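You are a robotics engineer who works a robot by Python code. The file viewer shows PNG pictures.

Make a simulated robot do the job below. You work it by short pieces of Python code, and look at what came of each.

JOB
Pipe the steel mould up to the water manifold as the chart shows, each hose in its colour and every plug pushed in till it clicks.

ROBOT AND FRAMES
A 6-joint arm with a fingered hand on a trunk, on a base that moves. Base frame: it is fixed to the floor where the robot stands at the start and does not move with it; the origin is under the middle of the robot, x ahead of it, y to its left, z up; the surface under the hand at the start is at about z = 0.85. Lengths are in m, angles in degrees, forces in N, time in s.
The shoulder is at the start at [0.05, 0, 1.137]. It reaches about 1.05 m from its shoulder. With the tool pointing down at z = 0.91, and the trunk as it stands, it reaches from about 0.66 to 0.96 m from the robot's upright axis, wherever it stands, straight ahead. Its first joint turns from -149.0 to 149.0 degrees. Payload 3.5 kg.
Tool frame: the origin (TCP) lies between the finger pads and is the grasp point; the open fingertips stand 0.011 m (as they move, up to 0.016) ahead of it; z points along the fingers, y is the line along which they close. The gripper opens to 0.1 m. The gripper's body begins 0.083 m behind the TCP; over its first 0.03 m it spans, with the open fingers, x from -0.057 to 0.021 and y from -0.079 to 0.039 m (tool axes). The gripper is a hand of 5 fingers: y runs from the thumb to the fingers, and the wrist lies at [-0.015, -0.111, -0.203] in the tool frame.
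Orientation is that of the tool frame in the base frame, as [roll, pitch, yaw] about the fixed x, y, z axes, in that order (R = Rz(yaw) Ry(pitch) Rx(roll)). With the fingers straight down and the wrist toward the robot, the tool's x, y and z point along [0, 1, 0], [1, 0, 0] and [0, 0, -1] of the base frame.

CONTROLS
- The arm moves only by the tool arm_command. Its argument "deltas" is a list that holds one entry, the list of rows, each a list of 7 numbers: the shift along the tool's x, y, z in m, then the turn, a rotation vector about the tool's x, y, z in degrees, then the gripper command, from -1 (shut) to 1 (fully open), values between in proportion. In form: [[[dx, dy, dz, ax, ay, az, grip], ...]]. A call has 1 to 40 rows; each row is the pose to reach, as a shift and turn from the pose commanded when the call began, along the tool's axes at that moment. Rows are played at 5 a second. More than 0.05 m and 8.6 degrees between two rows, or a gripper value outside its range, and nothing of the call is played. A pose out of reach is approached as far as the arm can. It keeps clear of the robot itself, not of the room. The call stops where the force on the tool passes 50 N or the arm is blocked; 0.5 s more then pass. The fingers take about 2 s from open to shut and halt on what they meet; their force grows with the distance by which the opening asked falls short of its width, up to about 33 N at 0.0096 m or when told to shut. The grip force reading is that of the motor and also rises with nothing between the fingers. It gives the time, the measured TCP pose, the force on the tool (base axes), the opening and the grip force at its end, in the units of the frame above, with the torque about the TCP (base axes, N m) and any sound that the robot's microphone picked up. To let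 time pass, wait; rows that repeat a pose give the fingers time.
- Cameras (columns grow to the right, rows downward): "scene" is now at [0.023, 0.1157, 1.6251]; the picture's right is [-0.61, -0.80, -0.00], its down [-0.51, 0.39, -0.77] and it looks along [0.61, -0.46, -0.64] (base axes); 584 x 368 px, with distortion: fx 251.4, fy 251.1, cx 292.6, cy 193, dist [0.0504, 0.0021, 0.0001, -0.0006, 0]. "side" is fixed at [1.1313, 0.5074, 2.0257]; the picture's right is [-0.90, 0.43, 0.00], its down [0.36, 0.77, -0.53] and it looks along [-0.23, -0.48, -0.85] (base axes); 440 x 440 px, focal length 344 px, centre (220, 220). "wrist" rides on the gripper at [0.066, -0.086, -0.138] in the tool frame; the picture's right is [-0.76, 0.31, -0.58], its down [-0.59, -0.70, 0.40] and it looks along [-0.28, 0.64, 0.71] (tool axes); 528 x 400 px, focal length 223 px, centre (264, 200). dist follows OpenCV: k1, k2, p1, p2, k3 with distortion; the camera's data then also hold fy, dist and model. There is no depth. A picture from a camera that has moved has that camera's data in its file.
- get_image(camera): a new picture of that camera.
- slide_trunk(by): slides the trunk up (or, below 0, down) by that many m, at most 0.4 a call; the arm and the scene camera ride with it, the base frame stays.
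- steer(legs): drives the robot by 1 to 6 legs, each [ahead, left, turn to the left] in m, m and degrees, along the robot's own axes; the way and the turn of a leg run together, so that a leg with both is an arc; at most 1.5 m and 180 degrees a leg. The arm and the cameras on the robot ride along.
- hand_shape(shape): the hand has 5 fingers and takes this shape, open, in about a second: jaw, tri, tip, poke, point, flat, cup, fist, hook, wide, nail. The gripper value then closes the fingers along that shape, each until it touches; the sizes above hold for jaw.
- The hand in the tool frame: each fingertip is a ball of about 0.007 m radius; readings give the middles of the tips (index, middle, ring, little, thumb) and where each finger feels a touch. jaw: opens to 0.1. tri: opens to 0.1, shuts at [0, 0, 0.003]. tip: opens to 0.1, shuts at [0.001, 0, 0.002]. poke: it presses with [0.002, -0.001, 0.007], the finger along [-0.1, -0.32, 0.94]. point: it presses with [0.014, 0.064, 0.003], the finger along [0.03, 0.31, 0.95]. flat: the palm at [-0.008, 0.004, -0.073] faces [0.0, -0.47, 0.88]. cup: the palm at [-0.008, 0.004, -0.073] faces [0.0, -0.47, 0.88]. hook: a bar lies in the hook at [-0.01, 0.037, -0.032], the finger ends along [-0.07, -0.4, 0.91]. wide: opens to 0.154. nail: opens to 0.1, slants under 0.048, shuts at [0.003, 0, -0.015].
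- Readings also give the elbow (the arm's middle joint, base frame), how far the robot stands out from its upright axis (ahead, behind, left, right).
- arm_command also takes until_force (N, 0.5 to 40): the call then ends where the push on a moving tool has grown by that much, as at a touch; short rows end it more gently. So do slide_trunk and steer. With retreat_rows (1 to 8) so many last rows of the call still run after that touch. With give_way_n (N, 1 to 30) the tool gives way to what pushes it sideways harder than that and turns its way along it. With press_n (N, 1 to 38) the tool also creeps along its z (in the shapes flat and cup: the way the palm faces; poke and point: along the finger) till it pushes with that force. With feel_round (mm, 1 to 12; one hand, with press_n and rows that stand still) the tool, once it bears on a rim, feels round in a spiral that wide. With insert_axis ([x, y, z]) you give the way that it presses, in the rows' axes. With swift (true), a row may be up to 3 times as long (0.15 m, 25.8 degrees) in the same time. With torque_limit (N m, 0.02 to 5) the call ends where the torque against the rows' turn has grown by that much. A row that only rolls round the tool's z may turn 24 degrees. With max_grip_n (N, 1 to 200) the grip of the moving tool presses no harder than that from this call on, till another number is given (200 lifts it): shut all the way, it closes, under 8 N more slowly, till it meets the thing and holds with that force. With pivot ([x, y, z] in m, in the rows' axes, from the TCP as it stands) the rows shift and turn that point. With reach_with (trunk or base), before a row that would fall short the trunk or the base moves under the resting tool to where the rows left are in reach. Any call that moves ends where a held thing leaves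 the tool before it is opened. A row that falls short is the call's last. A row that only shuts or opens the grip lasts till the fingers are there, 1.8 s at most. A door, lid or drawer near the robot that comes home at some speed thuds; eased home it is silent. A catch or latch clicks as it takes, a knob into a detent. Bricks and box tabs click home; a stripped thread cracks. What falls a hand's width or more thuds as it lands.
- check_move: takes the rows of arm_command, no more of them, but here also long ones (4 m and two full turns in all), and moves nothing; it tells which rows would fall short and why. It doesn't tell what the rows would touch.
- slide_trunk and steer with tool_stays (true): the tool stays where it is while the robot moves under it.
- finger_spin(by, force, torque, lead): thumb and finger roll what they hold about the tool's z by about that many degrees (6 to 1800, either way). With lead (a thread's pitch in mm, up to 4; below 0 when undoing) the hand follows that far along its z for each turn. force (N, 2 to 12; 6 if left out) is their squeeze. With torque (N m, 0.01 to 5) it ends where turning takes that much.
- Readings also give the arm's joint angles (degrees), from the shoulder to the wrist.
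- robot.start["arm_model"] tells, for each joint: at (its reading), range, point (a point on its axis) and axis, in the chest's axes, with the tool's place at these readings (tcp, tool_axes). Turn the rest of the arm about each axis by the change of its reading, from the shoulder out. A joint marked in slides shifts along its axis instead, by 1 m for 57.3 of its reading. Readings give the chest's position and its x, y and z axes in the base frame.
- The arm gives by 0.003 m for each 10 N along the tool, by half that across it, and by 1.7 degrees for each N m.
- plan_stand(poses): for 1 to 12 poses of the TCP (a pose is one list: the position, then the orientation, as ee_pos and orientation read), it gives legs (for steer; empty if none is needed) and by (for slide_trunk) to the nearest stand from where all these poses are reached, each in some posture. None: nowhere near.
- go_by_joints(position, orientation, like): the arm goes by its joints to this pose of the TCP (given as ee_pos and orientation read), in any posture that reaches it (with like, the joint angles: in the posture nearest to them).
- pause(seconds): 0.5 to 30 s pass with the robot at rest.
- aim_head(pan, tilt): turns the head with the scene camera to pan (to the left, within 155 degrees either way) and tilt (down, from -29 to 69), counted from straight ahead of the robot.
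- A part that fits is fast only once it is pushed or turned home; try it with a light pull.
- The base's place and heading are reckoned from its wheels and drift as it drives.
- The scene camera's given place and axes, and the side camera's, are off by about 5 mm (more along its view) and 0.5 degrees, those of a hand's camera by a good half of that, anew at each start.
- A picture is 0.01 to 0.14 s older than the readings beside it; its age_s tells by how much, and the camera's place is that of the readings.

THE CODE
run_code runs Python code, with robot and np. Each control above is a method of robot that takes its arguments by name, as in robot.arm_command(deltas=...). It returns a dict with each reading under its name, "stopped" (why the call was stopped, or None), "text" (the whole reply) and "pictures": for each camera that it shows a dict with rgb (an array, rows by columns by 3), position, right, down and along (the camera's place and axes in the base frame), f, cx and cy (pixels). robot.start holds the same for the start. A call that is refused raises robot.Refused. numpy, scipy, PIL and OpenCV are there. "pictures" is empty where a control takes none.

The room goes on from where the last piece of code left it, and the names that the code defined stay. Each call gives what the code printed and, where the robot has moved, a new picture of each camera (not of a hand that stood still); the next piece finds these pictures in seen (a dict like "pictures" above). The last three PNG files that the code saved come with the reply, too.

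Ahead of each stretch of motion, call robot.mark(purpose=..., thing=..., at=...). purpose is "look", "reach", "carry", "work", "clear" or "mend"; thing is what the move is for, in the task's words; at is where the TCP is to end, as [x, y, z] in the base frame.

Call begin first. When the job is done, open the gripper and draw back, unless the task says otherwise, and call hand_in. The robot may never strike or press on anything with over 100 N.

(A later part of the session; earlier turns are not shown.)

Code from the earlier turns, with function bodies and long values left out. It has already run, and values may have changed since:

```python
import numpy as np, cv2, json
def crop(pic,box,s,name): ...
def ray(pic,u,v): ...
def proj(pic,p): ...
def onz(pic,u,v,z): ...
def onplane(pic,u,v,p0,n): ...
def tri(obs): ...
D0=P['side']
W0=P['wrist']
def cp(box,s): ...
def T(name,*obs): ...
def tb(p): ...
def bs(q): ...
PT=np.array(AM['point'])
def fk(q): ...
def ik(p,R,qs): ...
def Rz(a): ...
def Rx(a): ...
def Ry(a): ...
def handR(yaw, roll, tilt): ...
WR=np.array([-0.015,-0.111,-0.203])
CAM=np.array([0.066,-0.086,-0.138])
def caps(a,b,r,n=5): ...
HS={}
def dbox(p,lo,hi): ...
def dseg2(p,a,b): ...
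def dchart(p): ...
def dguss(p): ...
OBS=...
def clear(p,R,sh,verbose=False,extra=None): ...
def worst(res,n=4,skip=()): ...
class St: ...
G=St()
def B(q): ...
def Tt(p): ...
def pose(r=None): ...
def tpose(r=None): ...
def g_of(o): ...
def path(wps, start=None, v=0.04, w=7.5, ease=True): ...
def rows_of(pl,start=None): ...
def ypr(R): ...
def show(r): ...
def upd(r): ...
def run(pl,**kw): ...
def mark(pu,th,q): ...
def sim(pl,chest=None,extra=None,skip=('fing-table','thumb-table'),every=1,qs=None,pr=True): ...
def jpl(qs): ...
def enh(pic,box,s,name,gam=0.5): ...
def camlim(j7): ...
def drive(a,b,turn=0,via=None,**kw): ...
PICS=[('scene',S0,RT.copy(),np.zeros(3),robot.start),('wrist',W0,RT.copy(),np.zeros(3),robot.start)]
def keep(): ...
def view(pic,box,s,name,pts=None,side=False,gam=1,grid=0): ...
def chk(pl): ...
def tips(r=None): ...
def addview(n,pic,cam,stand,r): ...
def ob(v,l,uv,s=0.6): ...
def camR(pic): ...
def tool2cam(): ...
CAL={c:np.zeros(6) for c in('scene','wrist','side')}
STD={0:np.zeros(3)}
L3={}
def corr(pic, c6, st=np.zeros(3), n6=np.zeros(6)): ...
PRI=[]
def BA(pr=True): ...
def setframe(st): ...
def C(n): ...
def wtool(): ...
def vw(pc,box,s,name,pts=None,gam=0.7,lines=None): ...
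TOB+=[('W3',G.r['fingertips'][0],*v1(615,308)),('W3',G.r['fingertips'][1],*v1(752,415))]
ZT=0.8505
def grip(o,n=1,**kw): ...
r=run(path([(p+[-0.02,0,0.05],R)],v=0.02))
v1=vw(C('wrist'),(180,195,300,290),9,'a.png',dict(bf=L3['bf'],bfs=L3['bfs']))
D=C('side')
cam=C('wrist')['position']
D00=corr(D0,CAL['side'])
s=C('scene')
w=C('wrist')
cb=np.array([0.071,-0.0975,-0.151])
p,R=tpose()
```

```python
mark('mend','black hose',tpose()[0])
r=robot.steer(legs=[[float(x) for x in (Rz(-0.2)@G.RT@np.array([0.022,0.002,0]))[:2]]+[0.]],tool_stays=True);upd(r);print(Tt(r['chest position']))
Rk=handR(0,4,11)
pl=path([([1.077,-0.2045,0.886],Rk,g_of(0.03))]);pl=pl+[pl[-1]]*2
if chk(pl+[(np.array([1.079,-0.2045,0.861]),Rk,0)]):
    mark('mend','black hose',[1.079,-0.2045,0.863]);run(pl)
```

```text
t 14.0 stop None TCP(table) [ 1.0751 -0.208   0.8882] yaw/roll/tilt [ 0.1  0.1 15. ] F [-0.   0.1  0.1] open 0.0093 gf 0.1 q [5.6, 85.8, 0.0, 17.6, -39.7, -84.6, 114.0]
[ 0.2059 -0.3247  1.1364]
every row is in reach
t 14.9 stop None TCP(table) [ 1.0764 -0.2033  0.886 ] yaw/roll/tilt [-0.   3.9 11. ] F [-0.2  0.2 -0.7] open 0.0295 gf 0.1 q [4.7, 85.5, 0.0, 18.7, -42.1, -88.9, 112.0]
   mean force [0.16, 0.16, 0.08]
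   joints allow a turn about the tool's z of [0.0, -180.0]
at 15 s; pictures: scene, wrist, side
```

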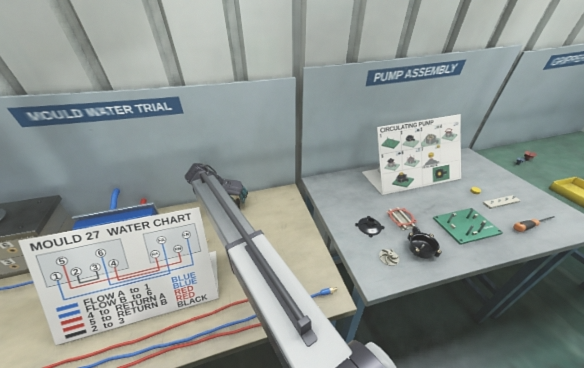

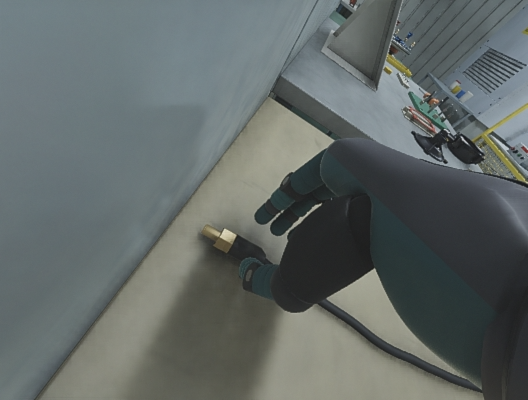

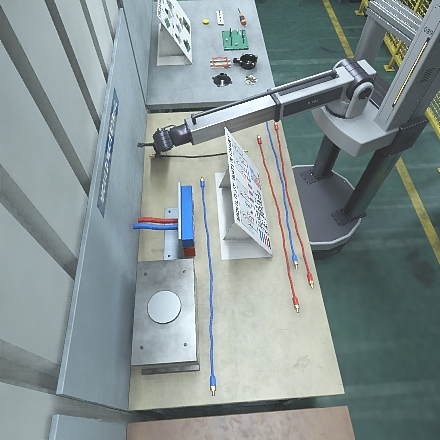

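```python
keep()
mark('mend','black hose',[1.079,-0.2045,0.862])
r=run(path([([1.079,-0.2045,0.859],Rk)],v=0.005),until_force=4.0);print(r['fingertips'])
im0=robot.get_image(camera='wrist')['pictures']['wrist']
r=grip(0.004,max_grip_n=16)
im1=robot.get_image(camera='wrist')['pictures']['wrist']
def wv(im,name,box=(195,185,305,295),s=9,lines=None,pts=None):
    w=wtool();w['rgb']=im['rgb'];return vw(w,box,s,name,pts if pts is not None else dict(zip('IMRLT',G.r['fingertips'])),lines=lines)
wv(im0,'a.png',pts={});v1=wv(im1,'b.png',lines=[[Ry(-11)@np.array([x,0,0.003]) for x in(-0.02,0.04)]])
```

```text
t 17.0 stop stopped in row 8: the force on the tool changed by as much as was asked; the commanded pose now lies on the row's line, as far along as the tool got TCP(table) [ 1.0792 -0.203   0.8631] yaw/roll/tilt [-0.   3.8 11.1] F [-0.  -0.2  1.8] open 0.0308 gf 0.1 q [4.8, 84.0, 0.0, 18.9, -42.0, -87.6, 113.0]
   touch [None, None, None, None, [-0.0048, -0.023, 0.0108]]
   joints allow a turn about the tool's z of [0.0, -180.0]
   stopped in row 8 the force on the tool changed by as much as was asked; the commanded pose now lies on the row's line, as far along as the tool got
[[0.0065, 0.0215, 0.0043], [-0.0118, 0.0215, 0.003], [-0.0268, 0.0227, 0.0006], [-0.0426, 0.0232, -0.0111], [-0.0002, -0.0233, 0.003]]
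t 18.3 stop None TCP(table) [ 1.0786 -0.2069  0.8641] yaw/roll/tilt [-0.2  4.  11.1] F [ 0.1 -0.5  0.8] open 0.0161 gf 16.1 q [4.9, 84.0, 0.0, 18.9, -42.1, -87.6, 112.9]
   mean force [-0.07, -0.13, 0.85]
   touch [[0.0065, 0.0091, 0.0042], [-0.0117, 0.0094, 0.0031], None, None, [-0.0001, -0.0086, 0.0028]]
   joints allow a turn about the tool's z of [0.0, -180.0]
tips [[0.006, 0.0144, 0.0023], [-0.0109, 0.0143, 0.0037], [-0.0271, 0.0081, 0.001], [-0.043, 0.0114, -0.0107], [-0.0007, -0.015, 0.0022]]
at 18 s; pictures: scene, wrist, side, a.png, b.png
```

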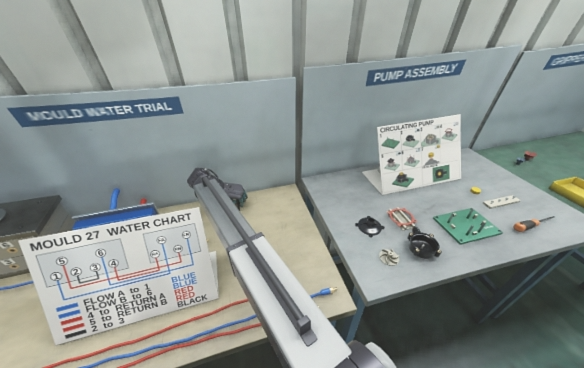

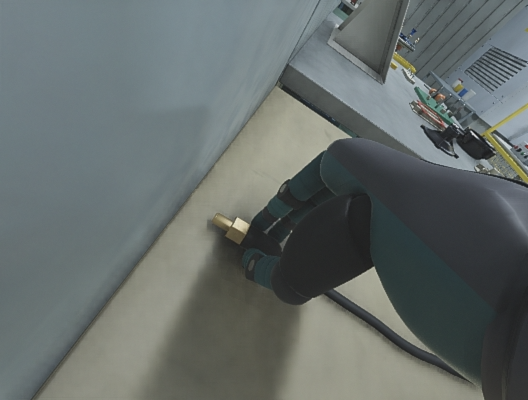

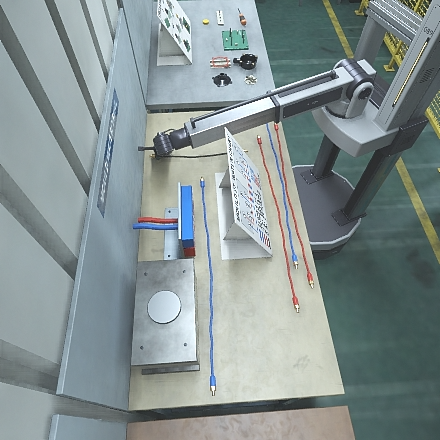

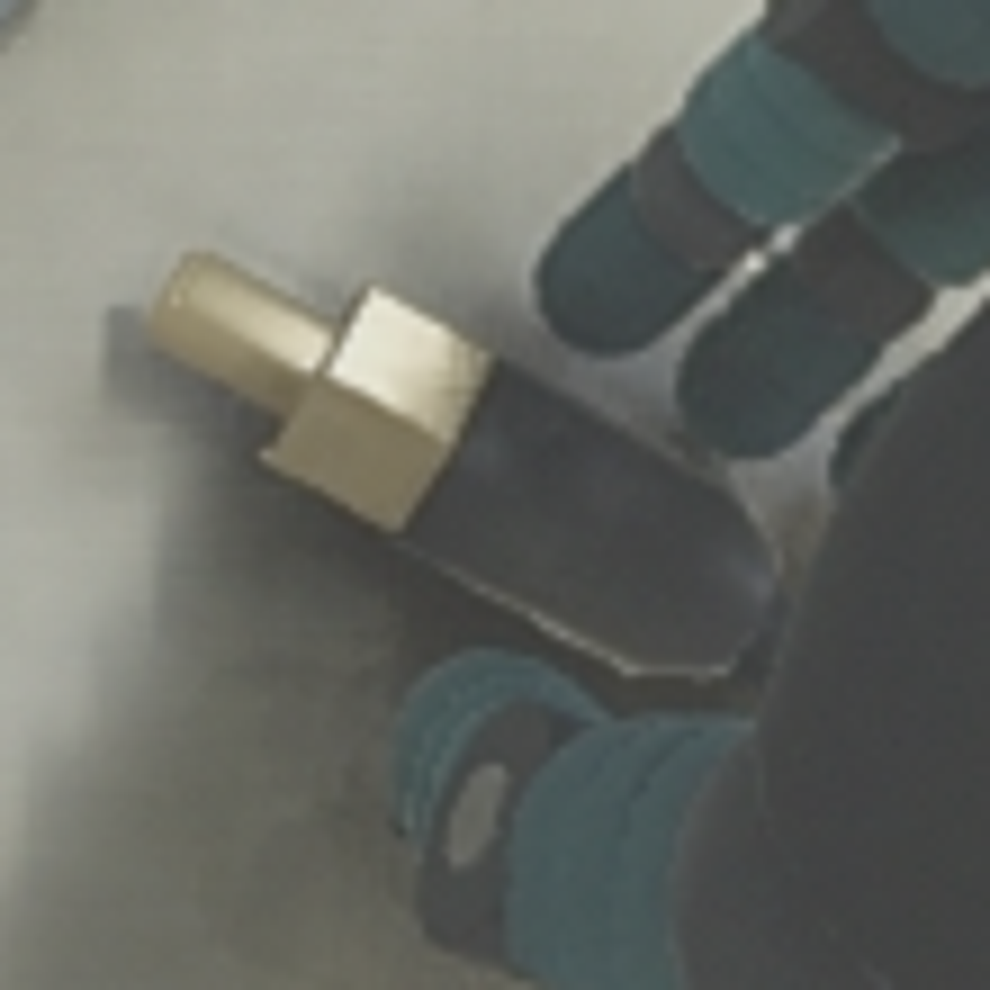

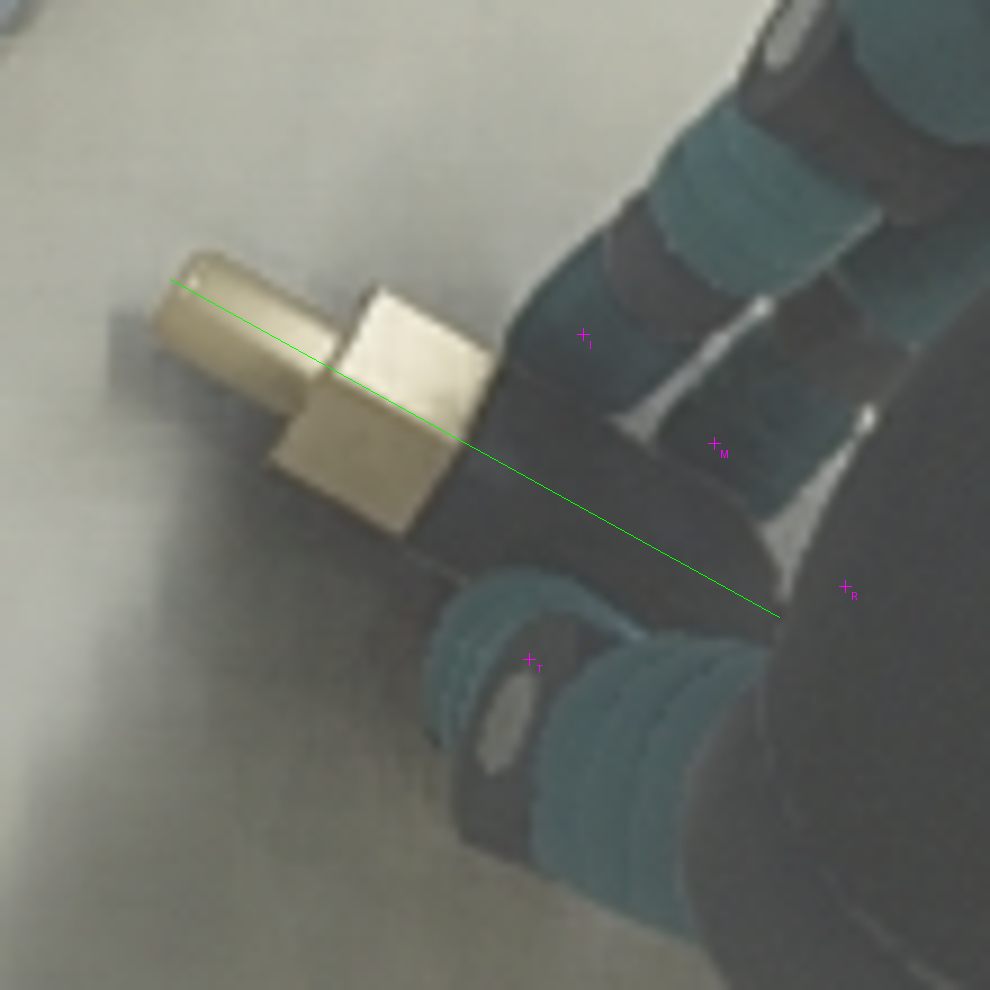

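```python
keep()
mark('carry','black hose',[1.03,-0.215,0.98])
r=run(path([([1.07,-0.207,0.89],Rk),([1.03,-0.215,0.98],handR(0,0,18))],v=0.025));print(r['fingertips'])
im1=robot.get_image(camera='wrist')['pictures']['wrist']
v1=wv(im1,'b.png',lines=[[Ry(-11)@np.array([x,0,0.003]) for x in(-0.02,0.04)]])
```

```text
t 20.3 stop None TCP(table) [ 1.0313 -0.2128  0.9807] yaw/roll/tilt [ 0.2 -0.1 18.1] F [ 0.1  0.1 -0.7] open 0.0103 gf 16.2 q [4.9, 92.5, 0.0, 14.4, -40.2, -87.7, 111.9]
   touch [[0.0055, 0.0088, 0.0036], [-0.011, 0.0087, 0.0036], None, None, [0.0, -0.0097, 0.0041]]
   joints allow a turn about the tool's z of [50.0, -230.0]
[[0.006, 0.0144, 0.0023], [-0.0107, 0.0138, 0.0051], [-0.0267, 0.0085, 0.0009], [-0.0427, 0.0082, -0.0124], [0.0006, -0.0139, 0.0027]]
at 20 s; pictures: scene, wrist, side, b.png
```

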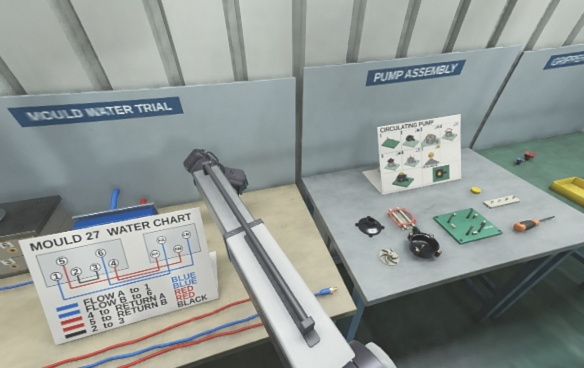

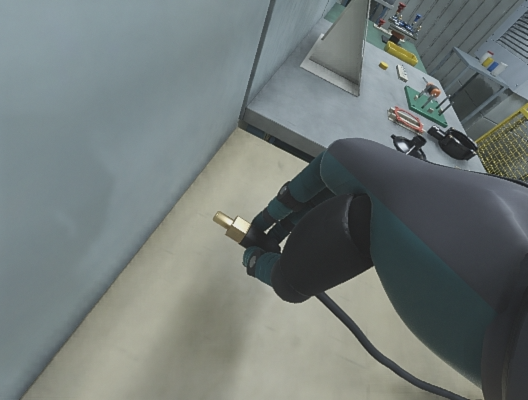

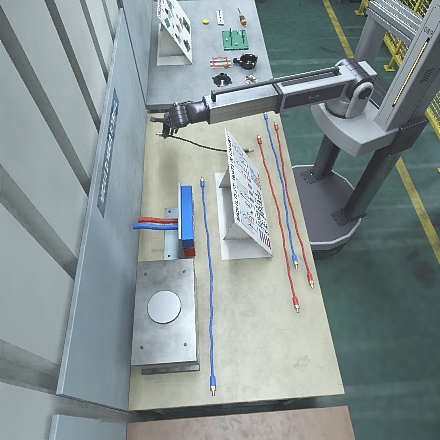

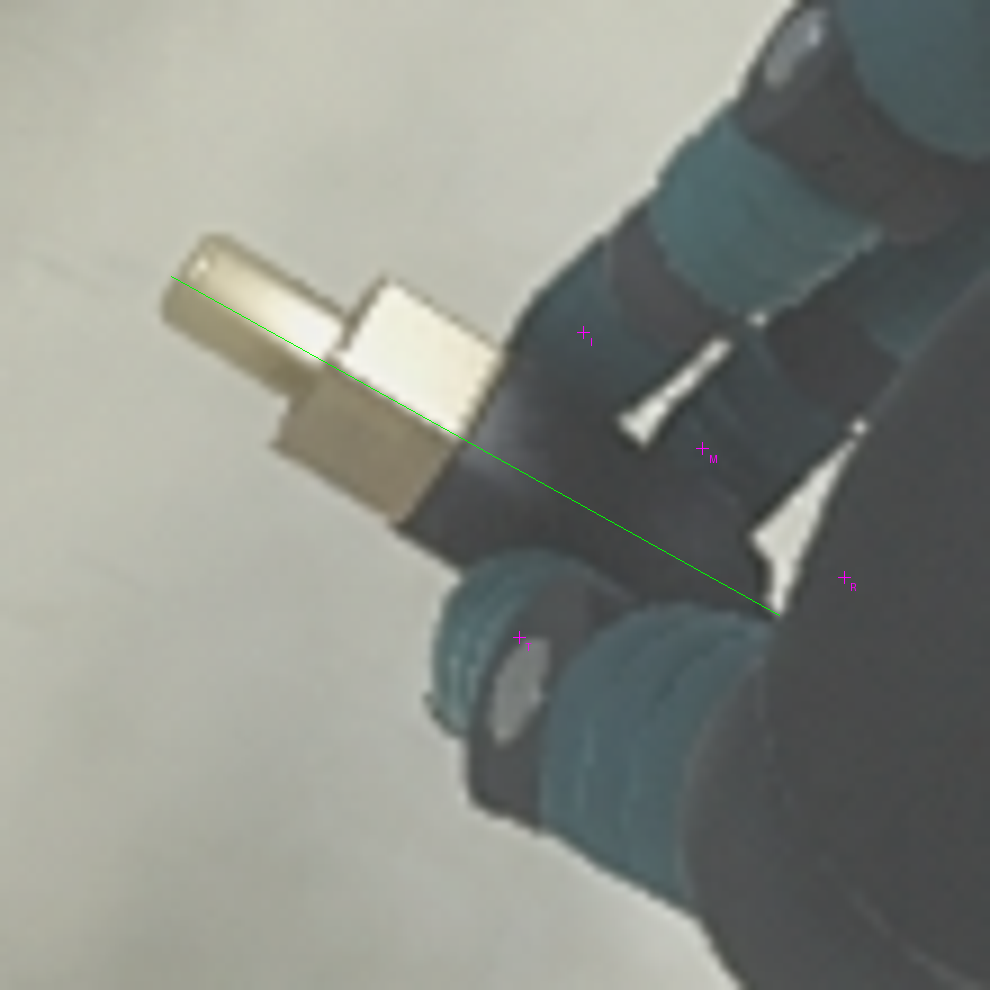

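```python
keep()
pl=path([([0.90,-0.22,1.13],handR(0,0,42)),([0.76,-0.17,1.23],handR(12,0,50)),([0.71,-0.04,1.25],handR(25,0,50)),([0.70,0.08,1.25],handR(30,0,50))])
sim(pl,every=2);chk(pl)
vw(C('side'),(130,90,280,185),8,'a.png',gam=1)
```

```text
0 [ 1.02  -0.215  0.997] [  5.  94.  13. -41. -87. 113.] 0.0 [('arm-chart', 0.0235), ('cam-wall', 0.0941)]
2 [ 0.971 -0.219  1.058] [  3.  98.   9. -44. -85. 117.] 0.0 [('arm-chart', 0.0623), ('wrist-chart', 0.0875)]
4 [ 0.918 -0.22   1.113] [  1. 103.   5. -48. -83. 121.] 0.0 [('wrist-chart', 0.0856), ('palm-chart', 0.0869)]
6 [ 0.858 -0.215  1.164] [ -2. 109.   2. -49. -83. 120.] 0.0 [('thumb-chart', 0.1021), ('wrist-chart', 0.1196)]
8 [ 0.793 -0.191  1.211] [ -8. 116.  -1. -50. -85. 117.] 0.0 [('thumb-chart', 0.1084), ('fing-chart', 0.1315)]
10 [ 0.748 -0.154  1.236] [-14. 120.  -3. -51. -87. 115.] 0.0 [('thumb-chart', 0.1163), ('fing-chart', 0.1272)]
12 [ 0.718 -0.079  1.248] [-24. 121.  -2. -53. -89. 116.] 0.0 [('fing-chart', 0.1214), ('thumb-chart', 0.1336)]
14 [ 0.705 -0.002  1.25 ] [-31. 119.  -0. -54. -90. 118.] 0.0 [('fing-chart', 0.1286), ('thumb-chart', 0.1429)]
16 [0.7   0.066 1.25 ] [-36. 117.   2. -55. -90. 122.] 0.0 [('fing-chart', 0.1309), ('thumb-chart', 0.1463)]
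17 [0.7  0.08 1.25] [-37. 116.   3. -55. -90. 122.] 0.0 [('fing-chart', 0.1308), ('thumb-chart', 0.1465)]
worst [('arm-chart', 0.0235), ('wrist-chart', 0.0855), ('palm-chart', 0.0869), ('cam-wall', 0.0941), ('thumb-chart', 0.1021)]
would fall short: row 9, 10, 11, 12, 13, 14, 15 (row 9: joint 3 at its end (1 is at the shoulder); short by 0.031 m and 3.0 degrees; another posture of the arm reaches the last pose; with reach_with the robot looks for a place from which the rows are in reach)
at 20 s; pictures: scene, wrist, side, a.png
```

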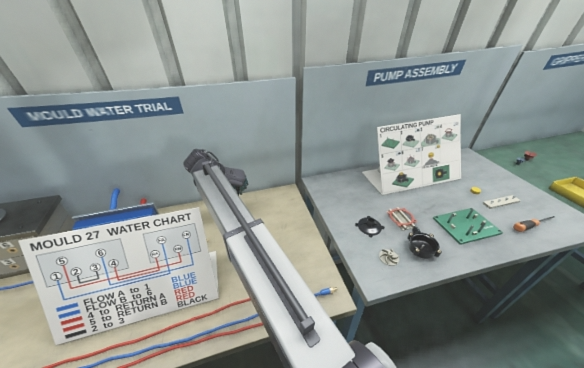

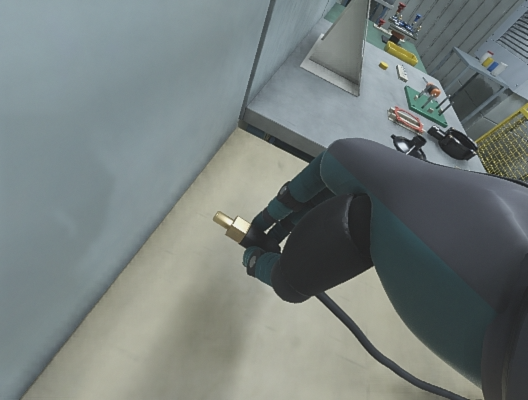

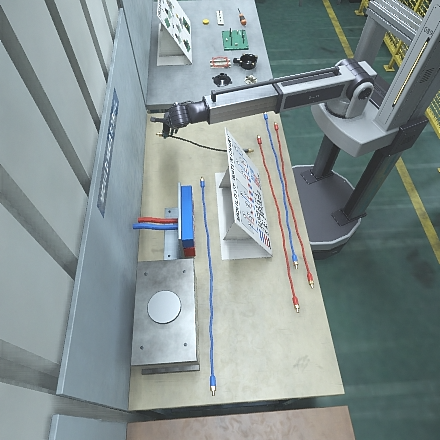

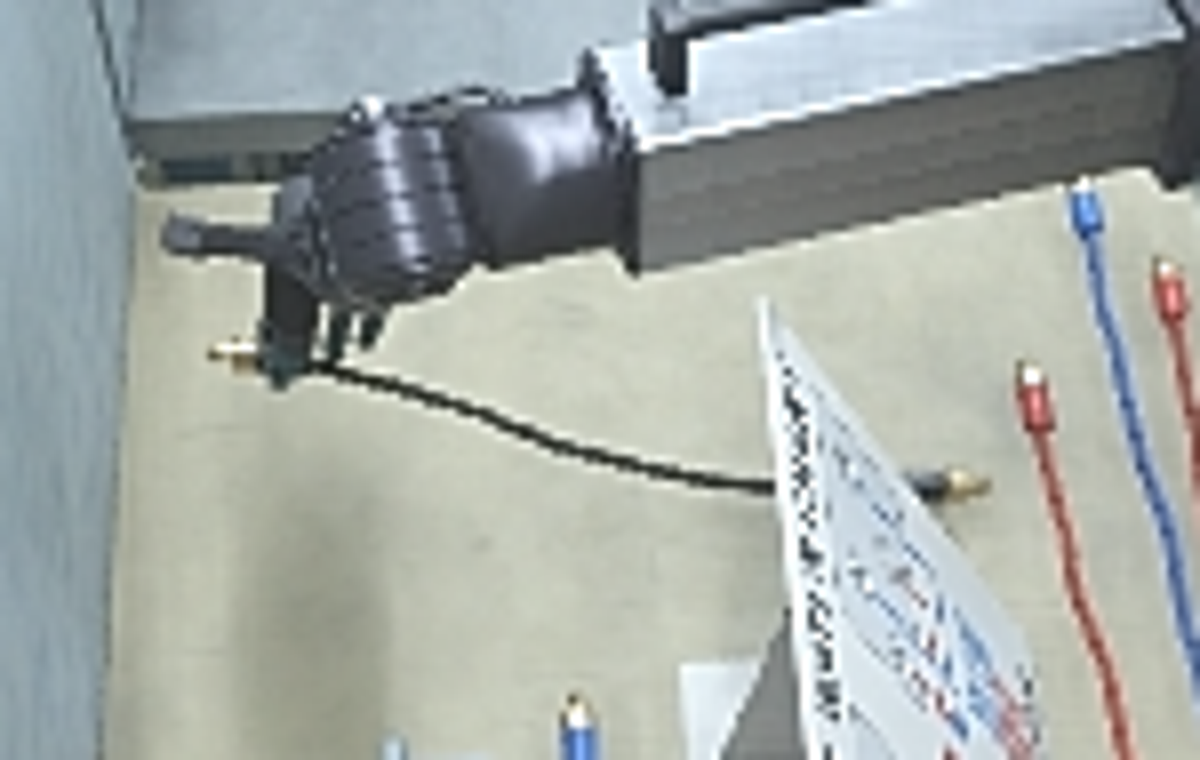

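```python
pl=path([([0.93,-0.22,1.14],handR(0,0,36)),([0.80,-0.19,1.26],handR(0,0,42)),([0.735,-0.06,1.28],handR(0,0,44)),([0.72,0.08,1.28],handR(5,0,46))],v=0.035)
sim(pl,every=3)
if chk(pl):
    mark('carry','black hose',pl[-1][0]);r=run(pl)
```

```text
0 [ 1.024 -0.215  0.996] [  5.  94.  14. -41. -87. 112.] 0.0 [('arm-chart', 0.0246), ('cam-wall', 0.0878)]
3 [ 0.972 -0.22   1.084] [  3. 100.  10. -44. -87. 115.] 0.0 [('arm-chart', 0.0806), ('wrist-chart', 0.1114)]
6 [ 0.911 -0.219  1.162] [  0. 108.   6. -47. -88. 116.] 0.0 [('palm-chart', 0.1255), ('wrist-chart', 0.1273)]
9 [ 0.833 -0.203  1.239] [ -5. 117.   4. -50. -96. 115.] 0.0 [('thumb-chart', 0.1447), ('fing-chart', 0.157)]
12 [ 0.773 -0.159  1.27 ] [ -14.  121.    3.  -55. -103.  117.] 0.0 [('thumb-chart', 0.1441), ('fing-chart', 0.1512)]
15 [ 0.734 -0.057  1.28 ] [ -26.  120.    5.  -60. -110.  125.] 0.0 [('fing-chart', 0.1467), ('thumb-chart', 0.1532)]
18 [0.721 0.042 1.28 ] [ -35.  117.    7.  -62. -111.  131.] 0.0 [('fing-chart', 0.1517), ('thumb-chart', 0.158)]
20 [0.72 0.08 1.28] [ -37.  116.    9.  -62. -111.  132.] 0.0 [('fing-chart', 0.1519), ('thumb-chart', 0.1587)]
worst [('arm-chart', 0.0246), ('cam-wall', 0.0878), ('fing-wall', 0.1025), ('thumb-wall', 0.1083), ('wrist-chart', 0.1099)]
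every row is in reach
t 25.6 stop None TCP(table) [0.7213 0.0807 1.2794] yaw/roll/tilt [ 4.9  0.3 46. ] F [-0.5 -1.  -1.1] open 0.0099 gf 15.9 q [-36.6, 115.5, 0.0, 8.8, -61.7, -111.0, 132.3]
   touch [[0.0059, 0.009, 0.0039], [-0.011, 0.0099, 0.0062], None, None, [0.0002, -0.0085, 0.0038]]
   joints allow a turn about the tool's z of [10.0, -80.0]
at 26 s; pictures: scene, wrist, side
```

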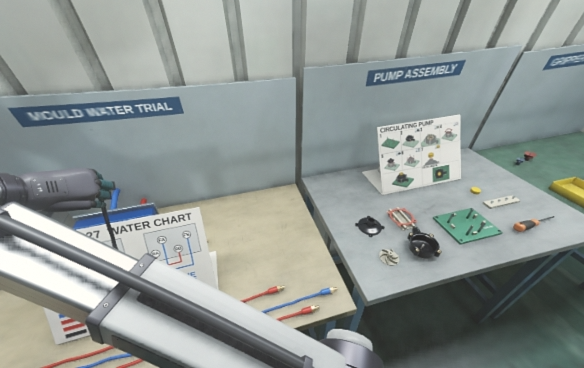

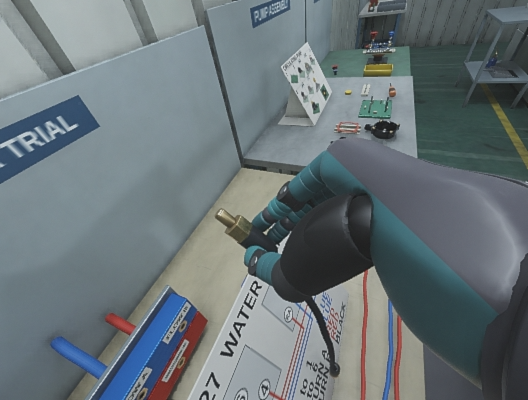

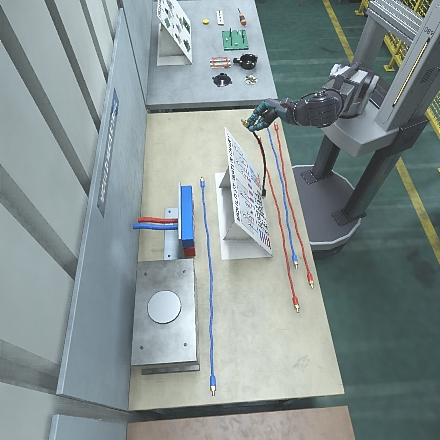

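```python
keep();G.stand=2;STD[2]=STD[1].copy();addview('W5',seen['wrist'],'wrist',2,G.r);addview('S5',seen['scene'],'scene',2,G.r)
v1=vw(C('wrist'),(90,275,220,400),9,'a.png',{k:L3[k] for k in('FA','FB','pTR','pTL')},gam=0.8)
v2=vw(C('wrist'),(200,150,400,400),5,'b.png',{k:L3[k] for k in('cTR','cBR','tBR')},gam=0.8)
v3=vw(C('side'),(220,90,310,220),9,'c.png',gam=1)
```

```text
at 26 s; pictures: a.png, b.png, c.png
```

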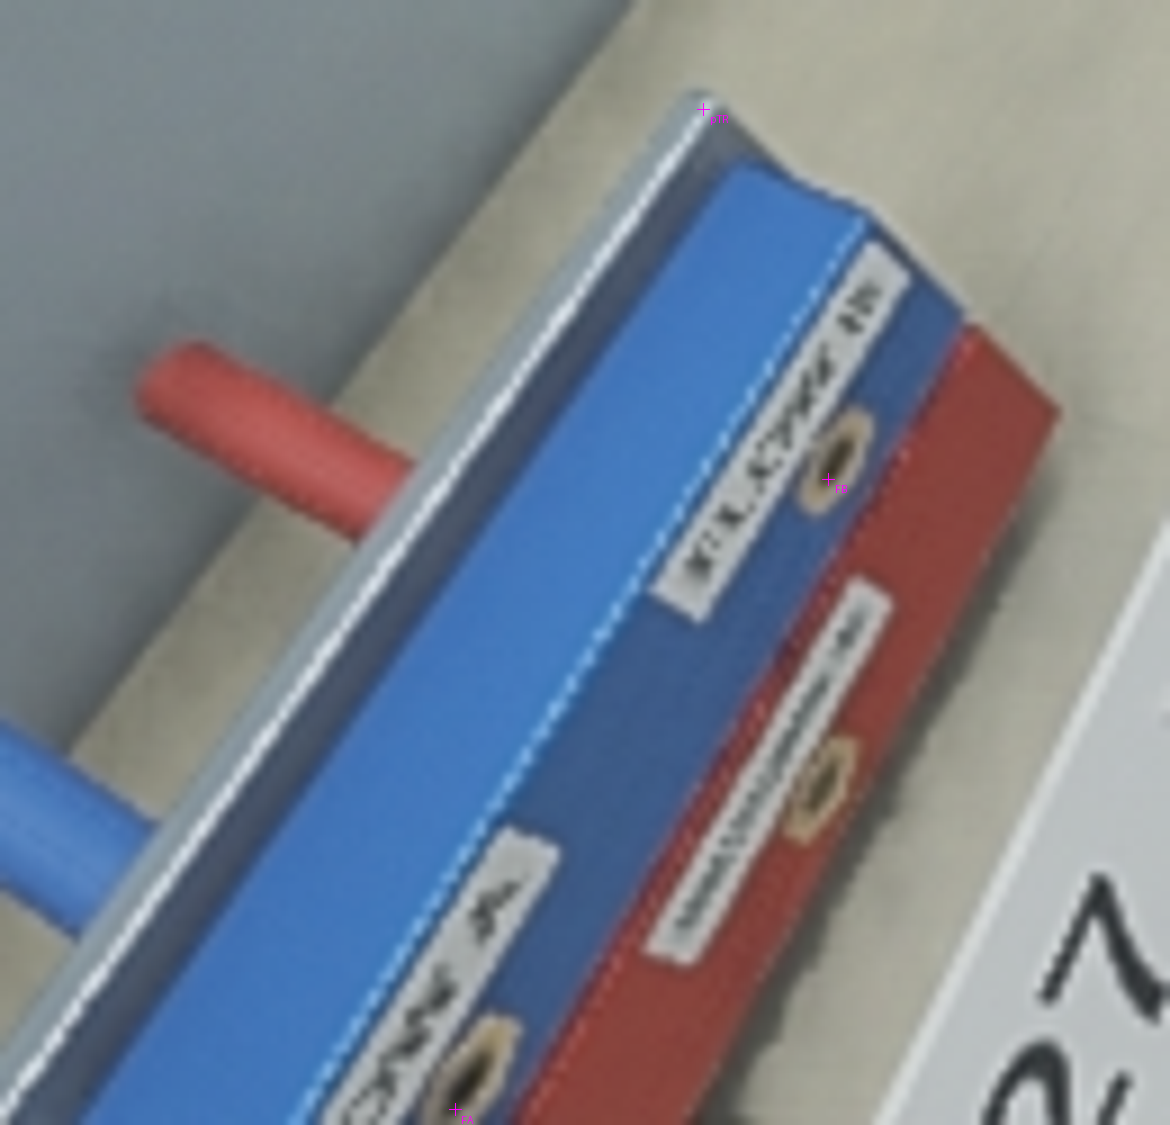

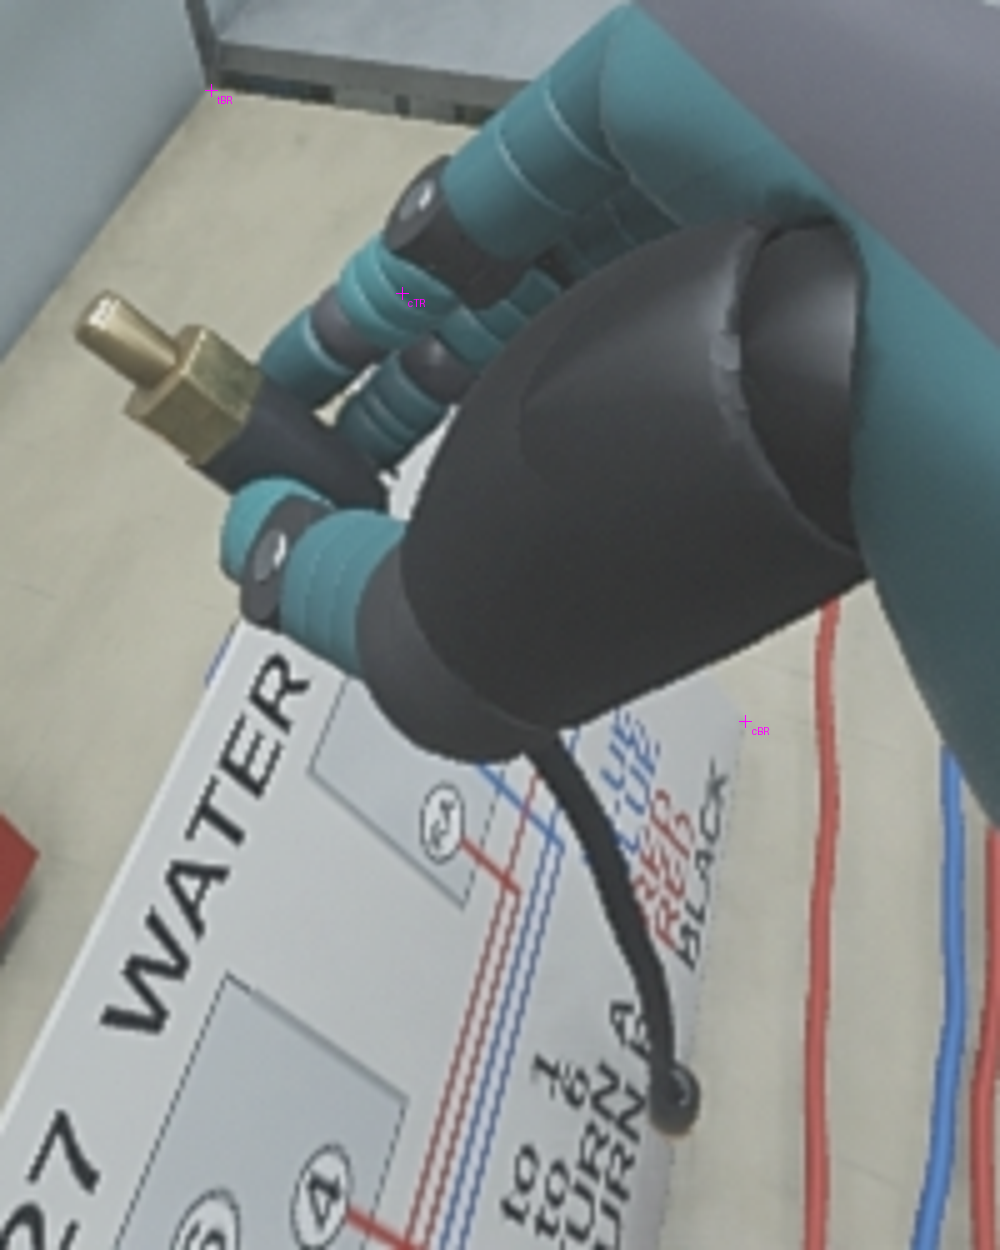

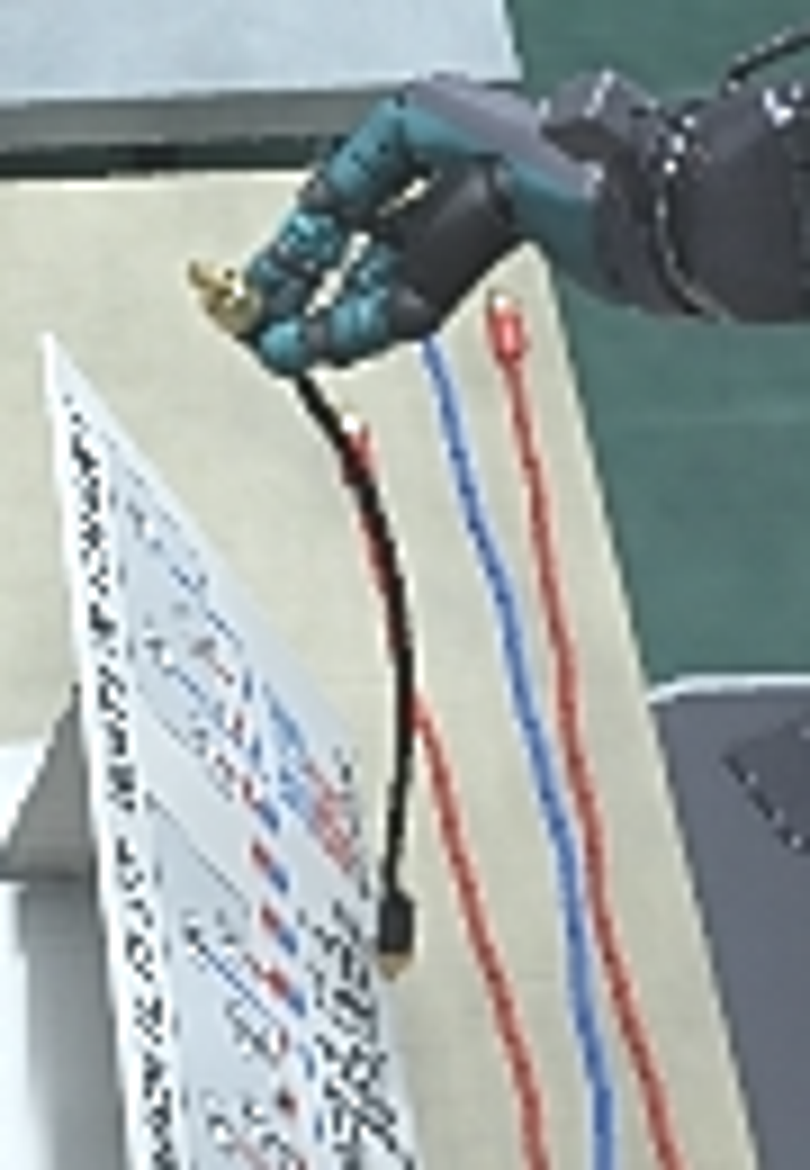

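```python
print('tail',tri([(C('wrist'),*v2(676,1105)),(C('side'),*v3(395,945))]))
for l,uv in dict(FB=v1(836,462),FA=v1(473,1078),RB=v1(821,790),pTR=v1(708,97),tBR=v2(207,88),cBR=v2(745,722)).items(): ob('W5',l,uv)
PRI.append(lambda L:[(L['RB'][0]-L['FB'][0])/0.0005])
BA();setframe(STD[2]);print({l:L3[l] for l in('FA','FB','RB','p1','p2','p3','p4','p5','p6','pTR','pTL','cTL','cBL','mFL','mFR')})
w=C('wrist')
for n,uv in dict(blueTR=(866,212),blueBR=(966,316),redTR=(972,325),redBR=(1060,410)).items(): print(n,onplane(w,*v1(*uv),L3['FB'],np.array([1.,0,0])))
```

```text
tail (array([0.6402, 0.078 , 0.905 ]), [0.0002, 0.0002])
cost 20.380347518544564 396
{'scene': array([ 1.62,  0.9 , -6.15, -0.09, -0.06,  0.19]), 'wrist': array([-1.54,  2.08,  5.2 , -0.1 , -0.16, -0.15]), 'side': array([-0.86,  0.09, -0.37, -0.21, -0.03, -0.09])}
{0: array([0., 0., 0.]), 1: array([ 2.84, -3.95, -0.05]), 2: array([ 1.49, -2.45, -0.05])}
[('W2', 'tBR', array([-1.7, -0.1])), ('tips', [[-0.3, 0.1], [0.9, -0.3], [1.4, 0.3], [-0.6, -0.1], [-0.2, 0.6], [-0.4, -0.0], [-0.1, -0.3]])]
{'FA': array([0.924 , 0.2374, 0.9656]), 'FB': array([0.9242, 0.1281, 0.9656]), 'RB': array([0.9242, 0.1789, 0.8962]), 'p1': array([0.9258, 0.6588, 0.8943]), 'p2': array([0.9257, 0.5891, 0.8943]), 'p3': array([0.9258, 0.5192, 0.8943]), 'p4': array([0.9258, 0.4488, 0.8943]), 'p5': array([0.9258, 0.6244, 0.9642]), 'p6': array([0.9257, 0.4839, 0.9641]), 'pTR': array([0.9681, 0.0839, 1.0199]), 'pTL': array([0.9685, 0.3208, 1.0197]), 'cTL': array([0.7868, 0.3278, 1.1163]), 'cBL': array([0.6378, 0.3279, 0.8519]), 'mFL': array([0.9245, 0.707 , 1.0229]), 'mFR': array([0.9267, 0.3975, 1.0229])}
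blueTR [0.9242 0.0896 1.01  ]
blueBR [0.9242 0.0898 0.9489]
redTR [0.9242 0.0903 0.9442]
redBR [0.9242 0.0895 0.8804]
at 26 s; pictures: none, as the robot has not moved
```

```python
mark('carry','black hose',[0.675,0.765,1.28])
r=drive(0.16,0.36)
```

```text
t 29.4 stop None TCP(table) [0.6872 0.7466 1.2798] yaw/roll/tilt [ 4.8  0.1 45.9] F [-0.3 -0.1 -0.7] open 0.008 gf 15.7 q [-36.5, 115.5, 0.0, 8.8, -61.6, -111.0, 132.3]
   touch [[0.0058, 0.0074, 0.0041], [-0.0109, 0.0073, 0.0067], None, None, [0.0005, -0.0073, 0.0046]]
base(table) [0.1702 0.3412 0.    ] [0.2813, 0.2589, -0.3] chest [0.1671 0.344  1.1376]
at 29 s; pictures: scene, wrist, side
```

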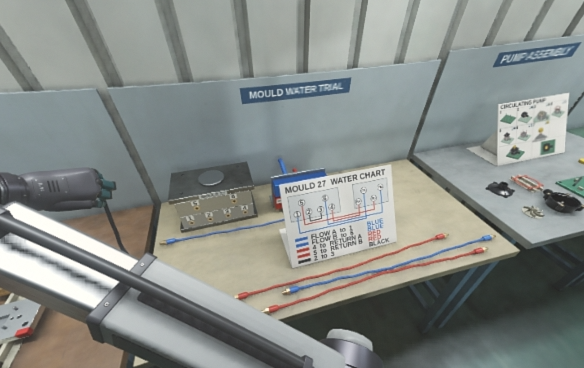

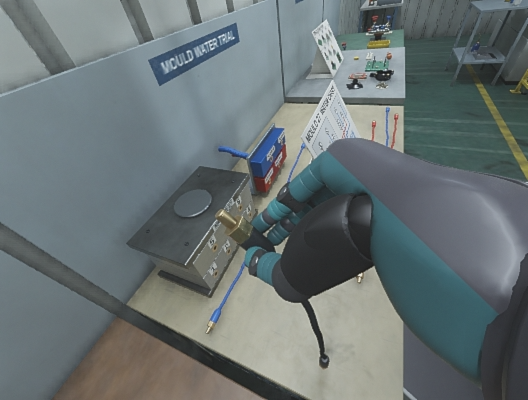

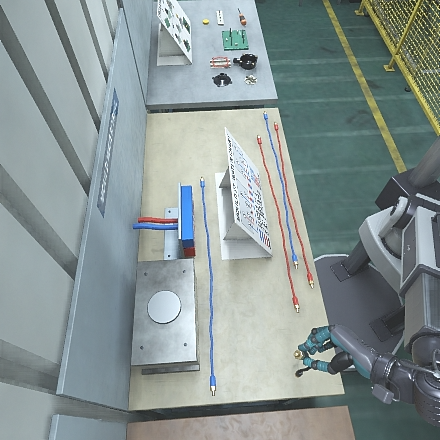

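```python
keep();G.stand=3;STD[3]=STD[2].copy();addview('W6',seen['wrist'],'wrist',3,G.r);addview('S6',seen['scene'],'scene',3,G.r)
print(G.r['fingertips'])
v1=wv(seen['wrist'],'a.png',lines=[[Ry(-11)@np.array([x,0,0.003]) for x in(-0.02,0.04)]])
v2=vw(C('wrist'),(120,70,360,340),4,'b.png',{k:L3[k] for k in('p1','p2','p5','p4','FA','FB','RB','mFL','mBL','mBR','b1L','cTL','cTR','pTL')},gam=0.8)
v3=vw(C('scene'),(150,150,410,320),5,'c.png',{k:L3[k] for k in('p1','p2','p3','p5','p4','p6','mFL','mBL','mBR','b1L','cTL','cTR','cBL','cBR','r1L','r2L','b2L')},gam=0.9)
```

```text
[[0.0063, 0.012, 0.0037], [-0.0118, 0.0133, 0.0047], [-0.027, 0.0061, 0.0002], [-0.0425, 0.0079, -0.0119], [-0.0004, -0.0132, 0.0021]]
at 29 s; pictures: a.png, b.png, c.png
```

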